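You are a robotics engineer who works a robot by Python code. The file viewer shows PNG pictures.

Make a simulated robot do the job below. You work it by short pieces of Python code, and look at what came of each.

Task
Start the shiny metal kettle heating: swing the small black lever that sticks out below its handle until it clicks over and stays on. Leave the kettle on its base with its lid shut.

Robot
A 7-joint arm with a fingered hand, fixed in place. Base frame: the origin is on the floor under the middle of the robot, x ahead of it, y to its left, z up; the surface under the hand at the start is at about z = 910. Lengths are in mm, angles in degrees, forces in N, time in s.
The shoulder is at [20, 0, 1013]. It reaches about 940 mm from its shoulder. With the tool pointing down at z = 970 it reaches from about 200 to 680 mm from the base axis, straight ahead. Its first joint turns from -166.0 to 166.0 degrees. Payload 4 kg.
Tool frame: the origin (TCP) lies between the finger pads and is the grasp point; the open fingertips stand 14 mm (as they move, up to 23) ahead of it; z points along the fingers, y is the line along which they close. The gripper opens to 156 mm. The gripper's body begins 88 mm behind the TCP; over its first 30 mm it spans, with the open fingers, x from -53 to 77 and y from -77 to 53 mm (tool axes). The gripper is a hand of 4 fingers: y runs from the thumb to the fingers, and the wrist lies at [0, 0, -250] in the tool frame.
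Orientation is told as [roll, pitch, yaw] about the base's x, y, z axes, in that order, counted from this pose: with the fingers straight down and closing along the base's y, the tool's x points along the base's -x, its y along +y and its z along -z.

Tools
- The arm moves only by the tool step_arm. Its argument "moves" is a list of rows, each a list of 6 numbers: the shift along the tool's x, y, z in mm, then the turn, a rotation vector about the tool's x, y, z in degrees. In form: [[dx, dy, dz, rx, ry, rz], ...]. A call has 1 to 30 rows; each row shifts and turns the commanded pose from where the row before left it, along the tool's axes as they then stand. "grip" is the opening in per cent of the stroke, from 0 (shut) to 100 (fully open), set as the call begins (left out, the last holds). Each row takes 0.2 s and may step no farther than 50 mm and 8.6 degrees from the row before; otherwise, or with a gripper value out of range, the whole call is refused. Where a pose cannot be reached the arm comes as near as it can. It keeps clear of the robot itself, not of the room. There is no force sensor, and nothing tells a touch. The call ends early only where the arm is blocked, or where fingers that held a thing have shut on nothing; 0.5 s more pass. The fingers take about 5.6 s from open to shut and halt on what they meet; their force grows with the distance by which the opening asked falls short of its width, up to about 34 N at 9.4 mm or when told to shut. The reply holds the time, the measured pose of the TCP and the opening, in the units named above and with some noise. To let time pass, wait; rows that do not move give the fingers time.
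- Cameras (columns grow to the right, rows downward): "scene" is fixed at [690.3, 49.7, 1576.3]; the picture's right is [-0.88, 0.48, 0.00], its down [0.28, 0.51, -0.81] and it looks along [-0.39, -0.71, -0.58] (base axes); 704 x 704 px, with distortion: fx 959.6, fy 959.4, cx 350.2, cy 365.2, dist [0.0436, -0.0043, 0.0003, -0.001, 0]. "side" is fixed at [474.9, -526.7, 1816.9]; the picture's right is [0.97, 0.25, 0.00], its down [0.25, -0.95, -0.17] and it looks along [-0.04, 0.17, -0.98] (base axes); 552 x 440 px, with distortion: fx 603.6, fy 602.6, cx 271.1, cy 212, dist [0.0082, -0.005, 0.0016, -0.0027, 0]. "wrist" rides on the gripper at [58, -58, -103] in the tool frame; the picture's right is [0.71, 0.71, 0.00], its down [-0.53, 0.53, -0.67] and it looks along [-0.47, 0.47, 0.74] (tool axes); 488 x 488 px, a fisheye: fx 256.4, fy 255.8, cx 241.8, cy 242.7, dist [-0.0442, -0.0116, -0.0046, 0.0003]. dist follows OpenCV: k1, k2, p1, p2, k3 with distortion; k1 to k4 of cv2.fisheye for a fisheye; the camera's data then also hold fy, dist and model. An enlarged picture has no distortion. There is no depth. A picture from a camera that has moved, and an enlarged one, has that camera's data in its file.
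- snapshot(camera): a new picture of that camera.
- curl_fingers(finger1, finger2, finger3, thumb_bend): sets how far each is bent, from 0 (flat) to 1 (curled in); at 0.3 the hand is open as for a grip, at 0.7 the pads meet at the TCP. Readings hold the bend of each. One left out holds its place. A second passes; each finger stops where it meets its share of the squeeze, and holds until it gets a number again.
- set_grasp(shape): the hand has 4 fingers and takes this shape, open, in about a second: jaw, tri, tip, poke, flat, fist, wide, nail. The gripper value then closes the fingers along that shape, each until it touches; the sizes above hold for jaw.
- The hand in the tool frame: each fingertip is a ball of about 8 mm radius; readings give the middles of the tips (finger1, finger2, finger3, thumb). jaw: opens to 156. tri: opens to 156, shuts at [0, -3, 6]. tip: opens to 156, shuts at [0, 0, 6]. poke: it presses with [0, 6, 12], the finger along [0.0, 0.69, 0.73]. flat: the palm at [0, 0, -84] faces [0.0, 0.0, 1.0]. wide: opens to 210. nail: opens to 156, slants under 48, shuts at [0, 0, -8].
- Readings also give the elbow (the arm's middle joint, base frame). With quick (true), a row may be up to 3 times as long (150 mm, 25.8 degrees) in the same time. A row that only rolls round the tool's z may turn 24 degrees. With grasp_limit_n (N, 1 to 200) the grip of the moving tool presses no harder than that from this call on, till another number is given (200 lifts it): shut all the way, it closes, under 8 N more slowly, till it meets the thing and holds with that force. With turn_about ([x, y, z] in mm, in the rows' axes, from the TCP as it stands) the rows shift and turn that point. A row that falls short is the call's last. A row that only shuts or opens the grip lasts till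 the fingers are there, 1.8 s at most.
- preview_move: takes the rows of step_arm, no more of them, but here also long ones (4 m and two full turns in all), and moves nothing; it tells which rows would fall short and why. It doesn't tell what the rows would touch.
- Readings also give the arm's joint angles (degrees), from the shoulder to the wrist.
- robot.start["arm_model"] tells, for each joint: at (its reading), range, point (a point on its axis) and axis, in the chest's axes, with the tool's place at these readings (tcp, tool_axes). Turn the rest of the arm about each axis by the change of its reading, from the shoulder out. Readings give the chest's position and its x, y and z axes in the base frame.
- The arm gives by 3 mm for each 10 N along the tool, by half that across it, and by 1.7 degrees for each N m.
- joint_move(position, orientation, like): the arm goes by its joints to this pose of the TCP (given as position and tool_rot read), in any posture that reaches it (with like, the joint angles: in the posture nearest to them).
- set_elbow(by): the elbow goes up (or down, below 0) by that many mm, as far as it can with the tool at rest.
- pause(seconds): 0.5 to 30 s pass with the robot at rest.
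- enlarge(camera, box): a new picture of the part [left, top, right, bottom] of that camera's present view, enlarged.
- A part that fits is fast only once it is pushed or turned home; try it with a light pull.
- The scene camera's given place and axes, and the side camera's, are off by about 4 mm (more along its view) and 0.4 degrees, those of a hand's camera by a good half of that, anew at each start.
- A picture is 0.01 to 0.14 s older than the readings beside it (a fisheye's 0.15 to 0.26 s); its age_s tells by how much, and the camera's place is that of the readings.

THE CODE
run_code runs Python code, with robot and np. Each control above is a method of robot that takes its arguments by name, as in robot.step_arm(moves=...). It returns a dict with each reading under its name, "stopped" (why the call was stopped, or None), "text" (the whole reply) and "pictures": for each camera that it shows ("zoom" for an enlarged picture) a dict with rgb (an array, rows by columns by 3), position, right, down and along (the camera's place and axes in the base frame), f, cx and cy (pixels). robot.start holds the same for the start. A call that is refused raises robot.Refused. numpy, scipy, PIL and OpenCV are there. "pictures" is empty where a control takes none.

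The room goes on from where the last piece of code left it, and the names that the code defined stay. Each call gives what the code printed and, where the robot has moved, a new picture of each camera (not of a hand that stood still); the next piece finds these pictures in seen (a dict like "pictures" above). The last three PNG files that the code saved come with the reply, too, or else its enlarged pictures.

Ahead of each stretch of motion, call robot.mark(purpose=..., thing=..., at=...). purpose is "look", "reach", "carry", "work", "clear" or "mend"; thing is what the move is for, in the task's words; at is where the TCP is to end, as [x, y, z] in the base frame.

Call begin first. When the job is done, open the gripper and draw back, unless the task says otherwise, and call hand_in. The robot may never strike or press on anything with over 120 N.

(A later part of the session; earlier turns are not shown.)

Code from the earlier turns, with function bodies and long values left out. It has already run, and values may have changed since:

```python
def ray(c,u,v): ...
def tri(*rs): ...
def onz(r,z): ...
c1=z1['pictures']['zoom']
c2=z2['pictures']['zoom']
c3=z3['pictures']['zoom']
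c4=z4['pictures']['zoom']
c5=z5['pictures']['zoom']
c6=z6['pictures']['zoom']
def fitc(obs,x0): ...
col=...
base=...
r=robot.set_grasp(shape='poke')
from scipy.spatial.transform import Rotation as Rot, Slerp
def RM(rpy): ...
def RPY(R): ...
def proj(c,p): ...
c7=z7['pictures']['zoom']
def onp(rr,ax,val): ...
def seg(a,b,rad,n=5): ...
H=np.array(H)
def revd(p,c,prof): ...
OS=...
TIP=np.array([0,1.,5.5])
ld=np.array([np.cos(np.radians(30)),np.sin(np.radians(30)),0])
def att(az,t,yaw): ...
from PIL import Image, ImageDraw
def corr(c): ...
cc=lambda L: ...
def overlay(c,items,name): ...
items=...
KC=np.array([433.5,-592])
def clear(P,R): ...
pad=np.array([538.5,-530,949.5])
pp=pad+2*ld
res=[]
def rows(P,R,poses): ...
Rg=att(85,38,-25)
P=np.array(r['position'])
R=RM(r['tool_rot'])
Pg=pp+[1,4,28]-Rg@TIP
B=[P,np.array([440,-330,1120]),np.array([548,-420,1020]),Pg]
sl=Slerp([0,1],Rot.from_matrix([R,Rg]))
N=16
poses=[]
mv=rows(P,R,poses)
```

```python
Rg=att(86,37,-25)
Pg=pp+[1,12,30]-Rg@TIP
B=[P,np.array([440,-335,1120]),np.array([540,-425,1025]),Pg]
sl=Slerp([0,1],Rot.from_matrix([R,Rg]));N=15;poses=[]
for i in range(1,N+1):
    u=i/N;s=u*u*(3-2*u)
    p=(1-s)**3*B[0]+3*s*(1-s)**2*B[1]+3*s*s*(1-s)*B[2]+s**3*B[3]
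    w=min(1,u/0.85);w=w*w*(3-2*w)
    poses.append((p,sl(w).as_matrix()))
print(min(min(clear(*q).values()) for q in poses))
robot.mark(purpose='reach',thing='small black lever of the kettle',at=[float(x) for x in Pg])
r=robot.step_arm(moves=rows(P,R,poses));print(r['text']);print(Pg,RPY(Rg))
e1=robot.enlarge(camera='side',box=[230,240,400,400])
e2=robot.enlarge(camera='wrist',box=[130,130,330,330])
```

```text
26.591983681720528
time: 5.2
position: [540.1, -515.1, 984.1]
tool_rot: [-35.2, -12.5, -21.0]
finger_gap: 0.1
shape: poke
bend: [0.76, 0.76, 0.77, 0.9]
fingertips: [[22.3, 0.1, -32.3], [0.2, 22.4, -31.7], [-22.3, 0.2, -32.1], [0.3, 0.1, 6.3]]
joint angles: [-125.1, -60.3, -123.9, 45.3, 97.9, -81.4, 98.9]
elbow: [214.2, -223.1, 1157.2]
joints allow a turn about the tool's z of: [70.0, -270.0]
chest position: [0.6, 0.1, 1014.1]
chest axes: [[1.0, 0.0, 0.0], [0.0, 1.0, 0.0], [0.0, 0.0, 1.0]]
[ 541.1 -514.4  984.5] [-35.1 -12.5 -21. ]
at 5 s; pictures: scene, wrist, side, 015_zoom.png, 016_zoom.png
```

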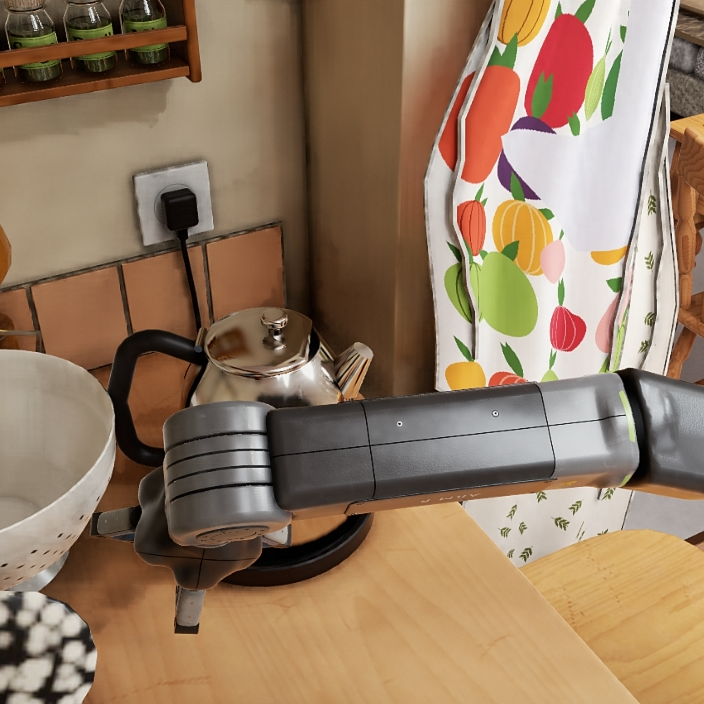

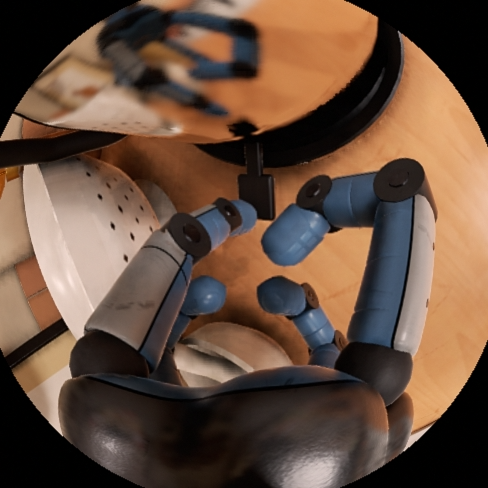

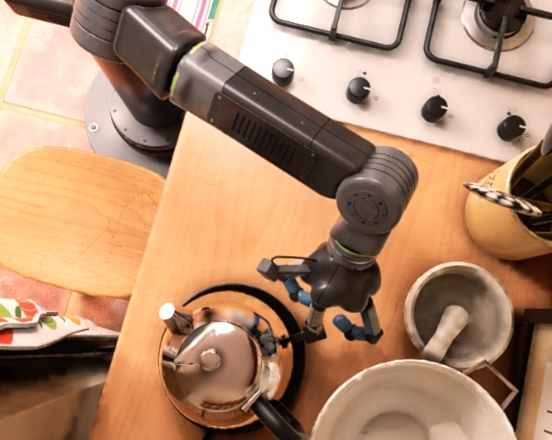

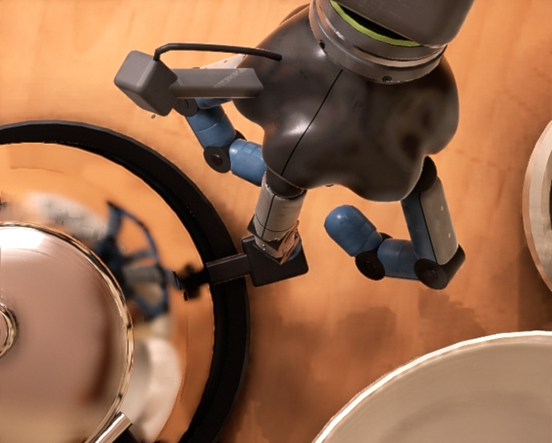

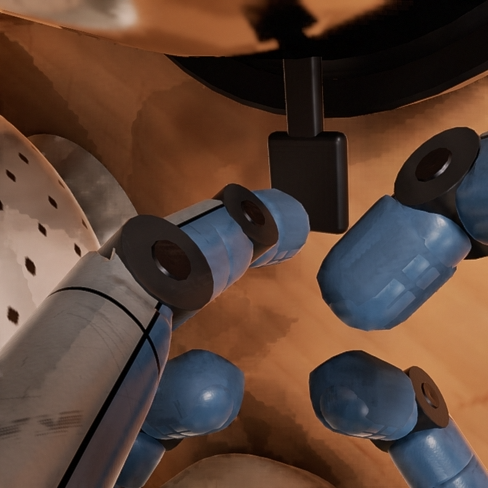

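```python
d1=e1['pictures']['zoom'];d2=e2['pictures']['zoom']
P=np.array(r['position']);R=RM(r['tool_rot'])
for t in r['fingertips']: print(t,P+R@t,proj(d2,P+R@t),proj(d1,P+R@t))
print(proj(d2,pad),proj(d1,pad))
print(*tri(ray(d2,304,183),ray(c2,323,183)))
print(*tri(ray(d2,304,183),ray(corr(c1),282,458)))
print(*tri(ray(d2,304,183),ray(corr(c1),282,458),ray(c2,323,183)))
```

```text
[22.3, 0.1, -32.3] [ 521.2 -487.8 1005. ] [362.8 296.1] [267.6 161.4]
[0.2, 22.4, -31.7] [ 550.4 -479.9  996.7] [347.8 397.1] [328.8 161.4]
[-22.3, 0.2, -32.1] [ 561.8 -503.4 1014.4] [204.6 399.5] [344.3 215.1]
[0.3, 0.1, 6.3] [ 539.6 -518.7  979. ] [276.3 235.4] [285.1 233.9]
[303.1 182.5] [273.2 254.5]
[ 539.3 -530.2  948. ] [0.1, 0.1]
[ 538.  -529.4  950.5] [0.1, 0.1]
[ 538.5 -529.9  949.9] [0.4, 0.5, 0.7]
at 5 s; pictures: none, as the robot has not moved
```

```python
TIP=np.array([0.2,0.2,6.2])
Pc=Pg.copy()
tgt=lambda off: pp+np.array(off)+[0.6,0.3,0]-Rg@TIP
poses=[(tgt(o),Rg) for o in ([0.5,9,28],[0.3,5,24],[0,1.5,18],[0,0,12],[0,0,8],[0,0,5],[0,0,2.5])]
robot.mark(purpose='work',thing='small black lever of the kettle',at=[float(x) for x in tgt([0,0,-6])])
r=robot.step_arm(moves=rows(Pc,Rg,poses));Pc=poses[-1][0];print(r['text'],Pc)
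e1=robot.enlarge(camera='side',box=[230,240,400,400])
e2=robot.enlarge(camera='wrist',box=[150,110,330,290])
```

```text
time: 6.9
position: [540.5, -526.0, 956.0]
tool_rot: [-35.2, -12.5, -21.0]
finger_gap: 0.1
shape: poke
bend: [0.76, 0.76, 0.77, 0.9]
fingertips: [[22.3, 0.1, -32.3], [0.2, 22.4, -31.7], [-22.3, 0.2, -32.1], [0.3, 0.1, 6.3]]
joint angles: [-124.7, -62.8, -124.2, 45.3, 96.4, -79.4, 99.8]
elbow: [212.8, -227.9, 1143.6]
joints allow a turn about the tool's z of: [70.0, -270.0]
chest position: [0.6, 0.1, 1014.1]
chest axes: [[1.0, 0.0, 0.0], [0.0, 1.0, 0.0], [0.0, 0.0, 1.0]] [ 541.2 -525.2  957.1]
at 7 s; pictures: scene, wrist, side, 019_zoom.png, 020_zoom.png
```

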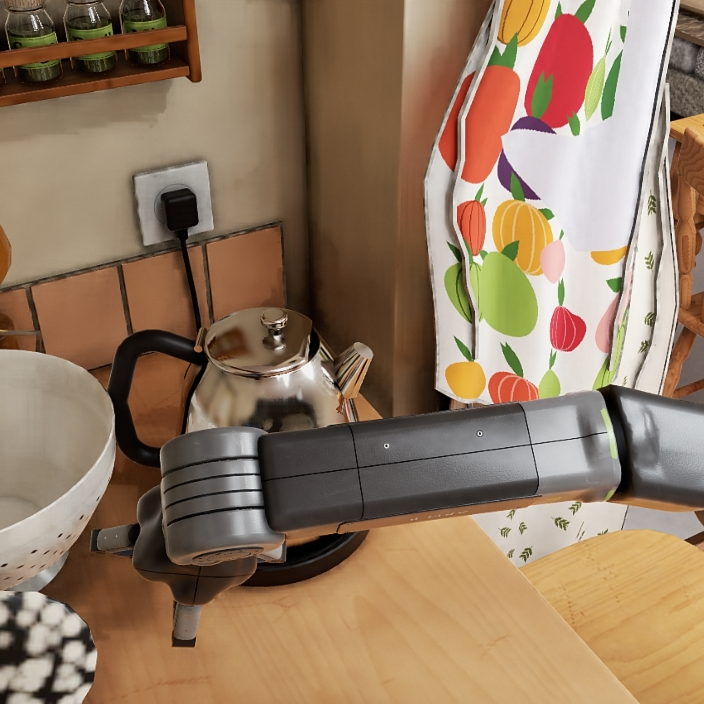

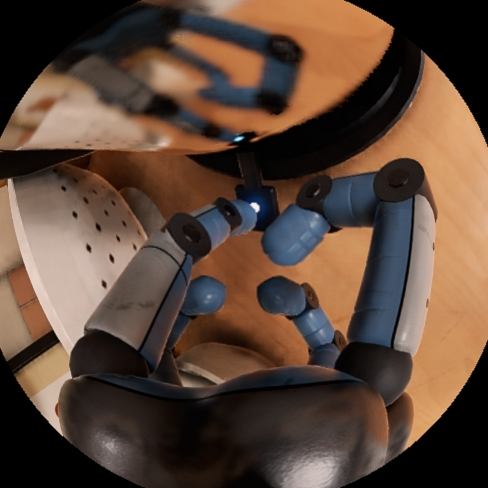

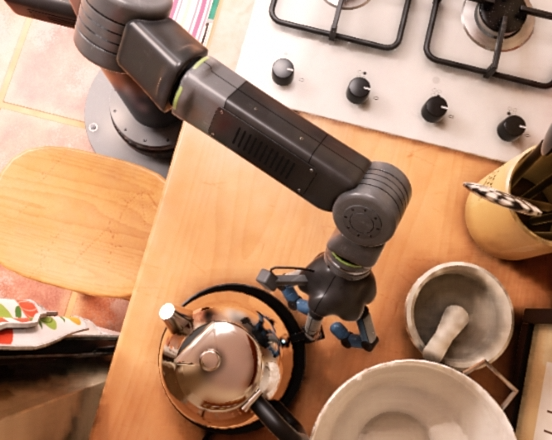

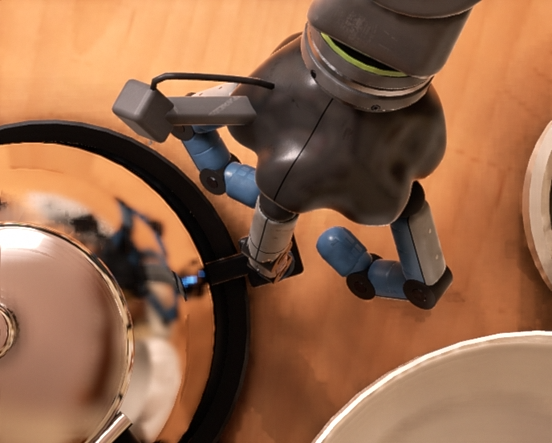

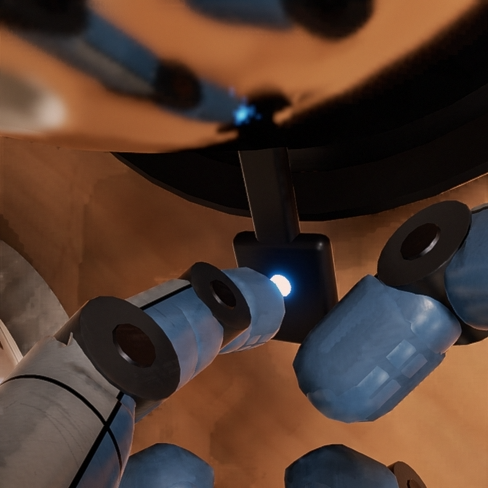

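```python
d1=e1['pictures']['zoom'];d2=e2['pictures']['zoom']
P=np.array(r['position']);R=RM(r['tool_rot'])
print('tip',P+R@r['fingertips'][3])
nrm=np.array([-ld[1],ld[0],0])
def onpl(rr,p0):
    o,d=rr;return o+d*((p0-o)@nrm)/(d@nrm)
print('lamp',onpl(ray(d2,281,286),pad),'stem/paddle',onpl(ray(d2,274,243),pad),'stem root',onpl(ray(d2,258,150),pad))
```

```text
tip [ 540.  -529.6  950.9]
lamp [ 538.4 -530.1  935.9] stem/paddle [ 528.7 -535.7  938.1] stem root [ 510.2 -546.3  942.7]
at 7 s; pictures: none, as the robot has not moved
```

```python
Pe=np.array([440,-360,1100.]);Re=att(86,15,-10)
B=[Pc,Pc+[2,30,50],np.array([520,-410,1045]),Pe]
sl=Slerp([0,1],Rot.from_matrix([Rg,Re]));N=11;poses=[]
for i in range(1,N+1):
    u=i/N;s=u*u*(3-2*u)
    p=(1-s)**3*B[0]+3*s*(1-s)**2*B[1]+3*s*s*(1-s)*B[2]+s**3*B[3]
    w=max(0,(u-0.3)/0.7);w=w*w*(3-2*w)
    poses.append((p,sl(min(w,1)).as_matrix()))
cl=[round(min(clear(*q).values())) for q in poses];print(cl);assert min(cl)>12
robot.mark(purpose='clear',thing='small black lever of the kettle',at=[float(x) for x in Pe])
r=robot.step_arm(moves=rows(Pc,Rg,poses));print(r['text'])
if not r['stopped']:
    r=robot.set_grasp(shape='jaw');print(r['text'])
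f1=robot.enlarge(camera='scene',box=[140,480,260,600])
f3=robot.enlarge(camera='scene',box=[80,280,400,600])
```

```text
[20, 26, 30, 34, 47, 57, 73, 85, 95, 105, 110]
time: 9.5
position: [439.4, -359.2, 1099.1]
tool_rot: [-15.2, -1.6, -9.7]
finger_gap: 0.1
shape: poke
bend: [0.76, 0.76, 0.77, 0.9]
fingertips: [[22.3, 0.1, -32.3], [0.2, 22.4, -31.7], [-22.3, 0.2, -32.1], [0.3, 0.1, 6.3]]
joint angles: [-101.3, -40.4, -101.1, 69.2, 124.7, -96.8, 87.3]
elbow: [96.5, -203.6, 1255.9]
joints allow a turn about the tool's z of: [90.0, -260.0]
chest position: [0.6, 0.1, 1014.1]
chest axes: [[1.0, 0.0, 0.0], [0.0, 1.0, 0.0], [0.0, 0.0, 1.0]]
time: 10.4
position: [439.4, -359.5, 1099.0]
tool_rot: [-15.2, -1.6, -9.8]
finger_gap: 150.1
shape: jaw
bend: [0.31, 0.31, 0.31, 0.32]
fingertips: [[84.5, 0.2, 6.9], [0.1, 83.6, 6.7], [-84.3, 0.0, 7.2], [0.0, -85.2, 7.0]]
joint angles: [-101.3, -40.4, -101.2, 69.1, 124.7, -96.8, 87.3]
elbow: [96.5, -203.6, 1255.9]
chest position: [0.6, 0.1, 1014.1]
chest axes: [[1.0, 0.0, 0.0], [0.0, 1.0, 0.0], [0.0, 0.0, 1.0]]
at 10 s; pictures: scene, wrist, side, 024_zoom.png, 025_zoom.png
```

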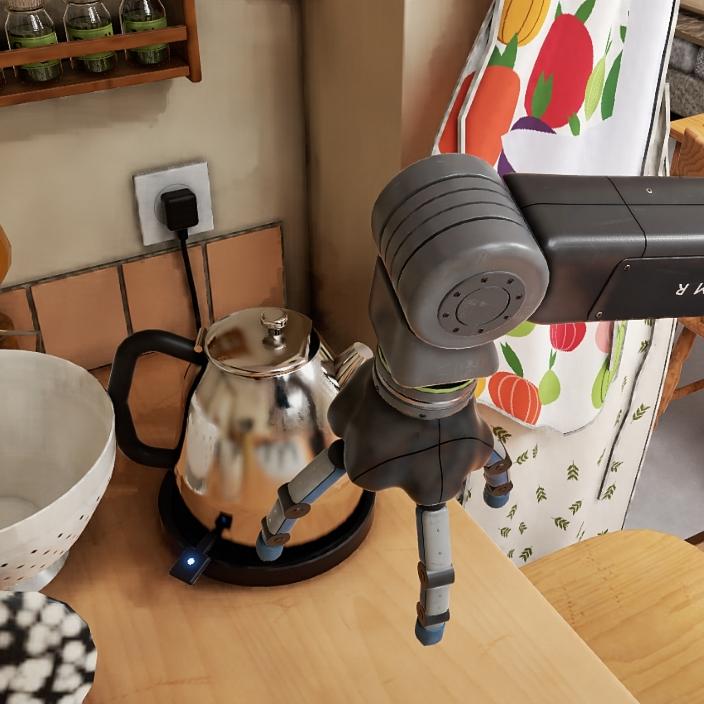

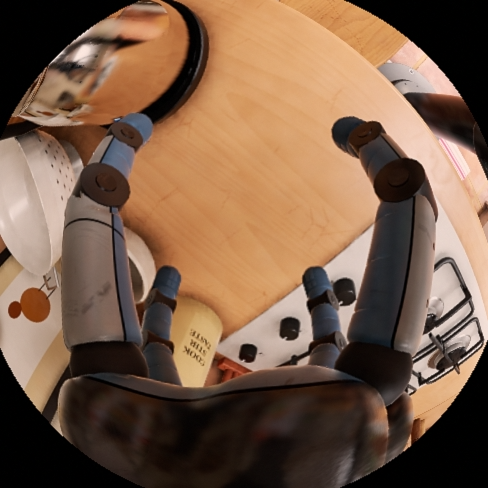

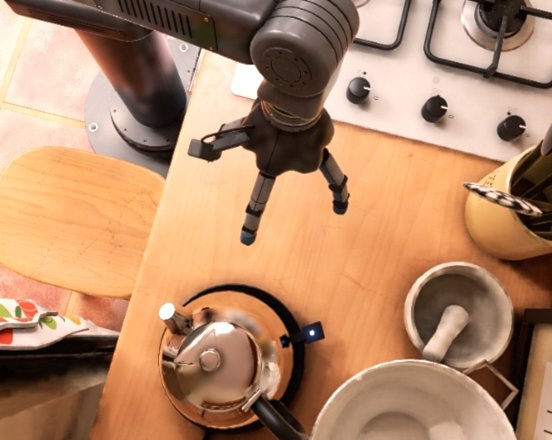

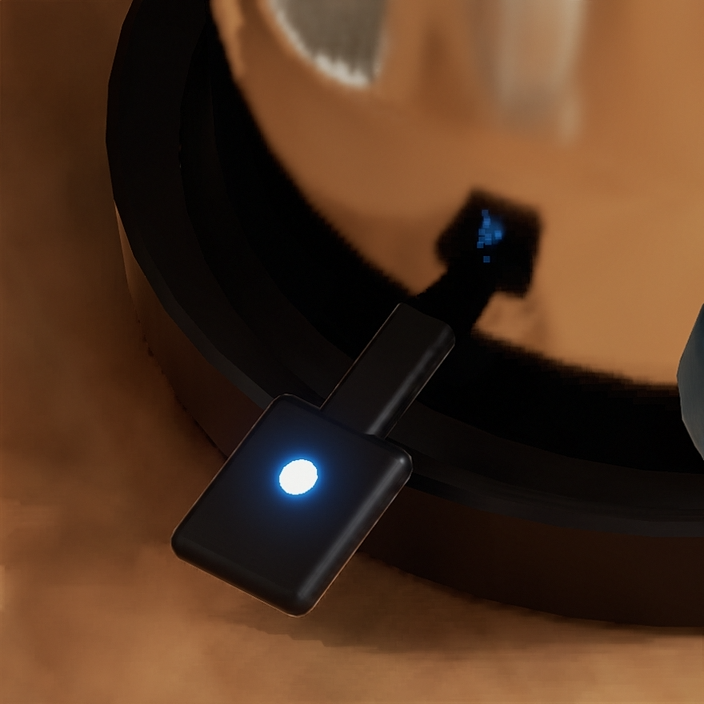

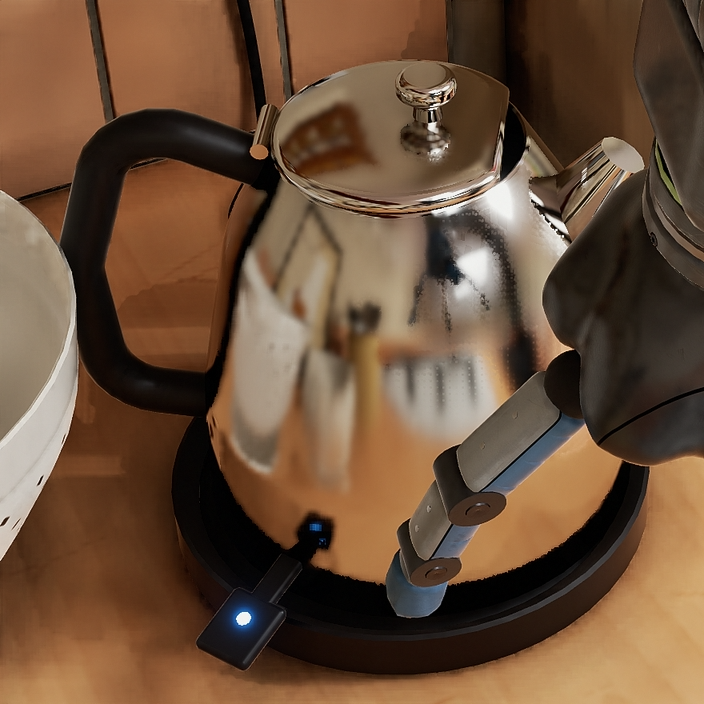

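Request:
hand_in()

```text
Handed in.
```

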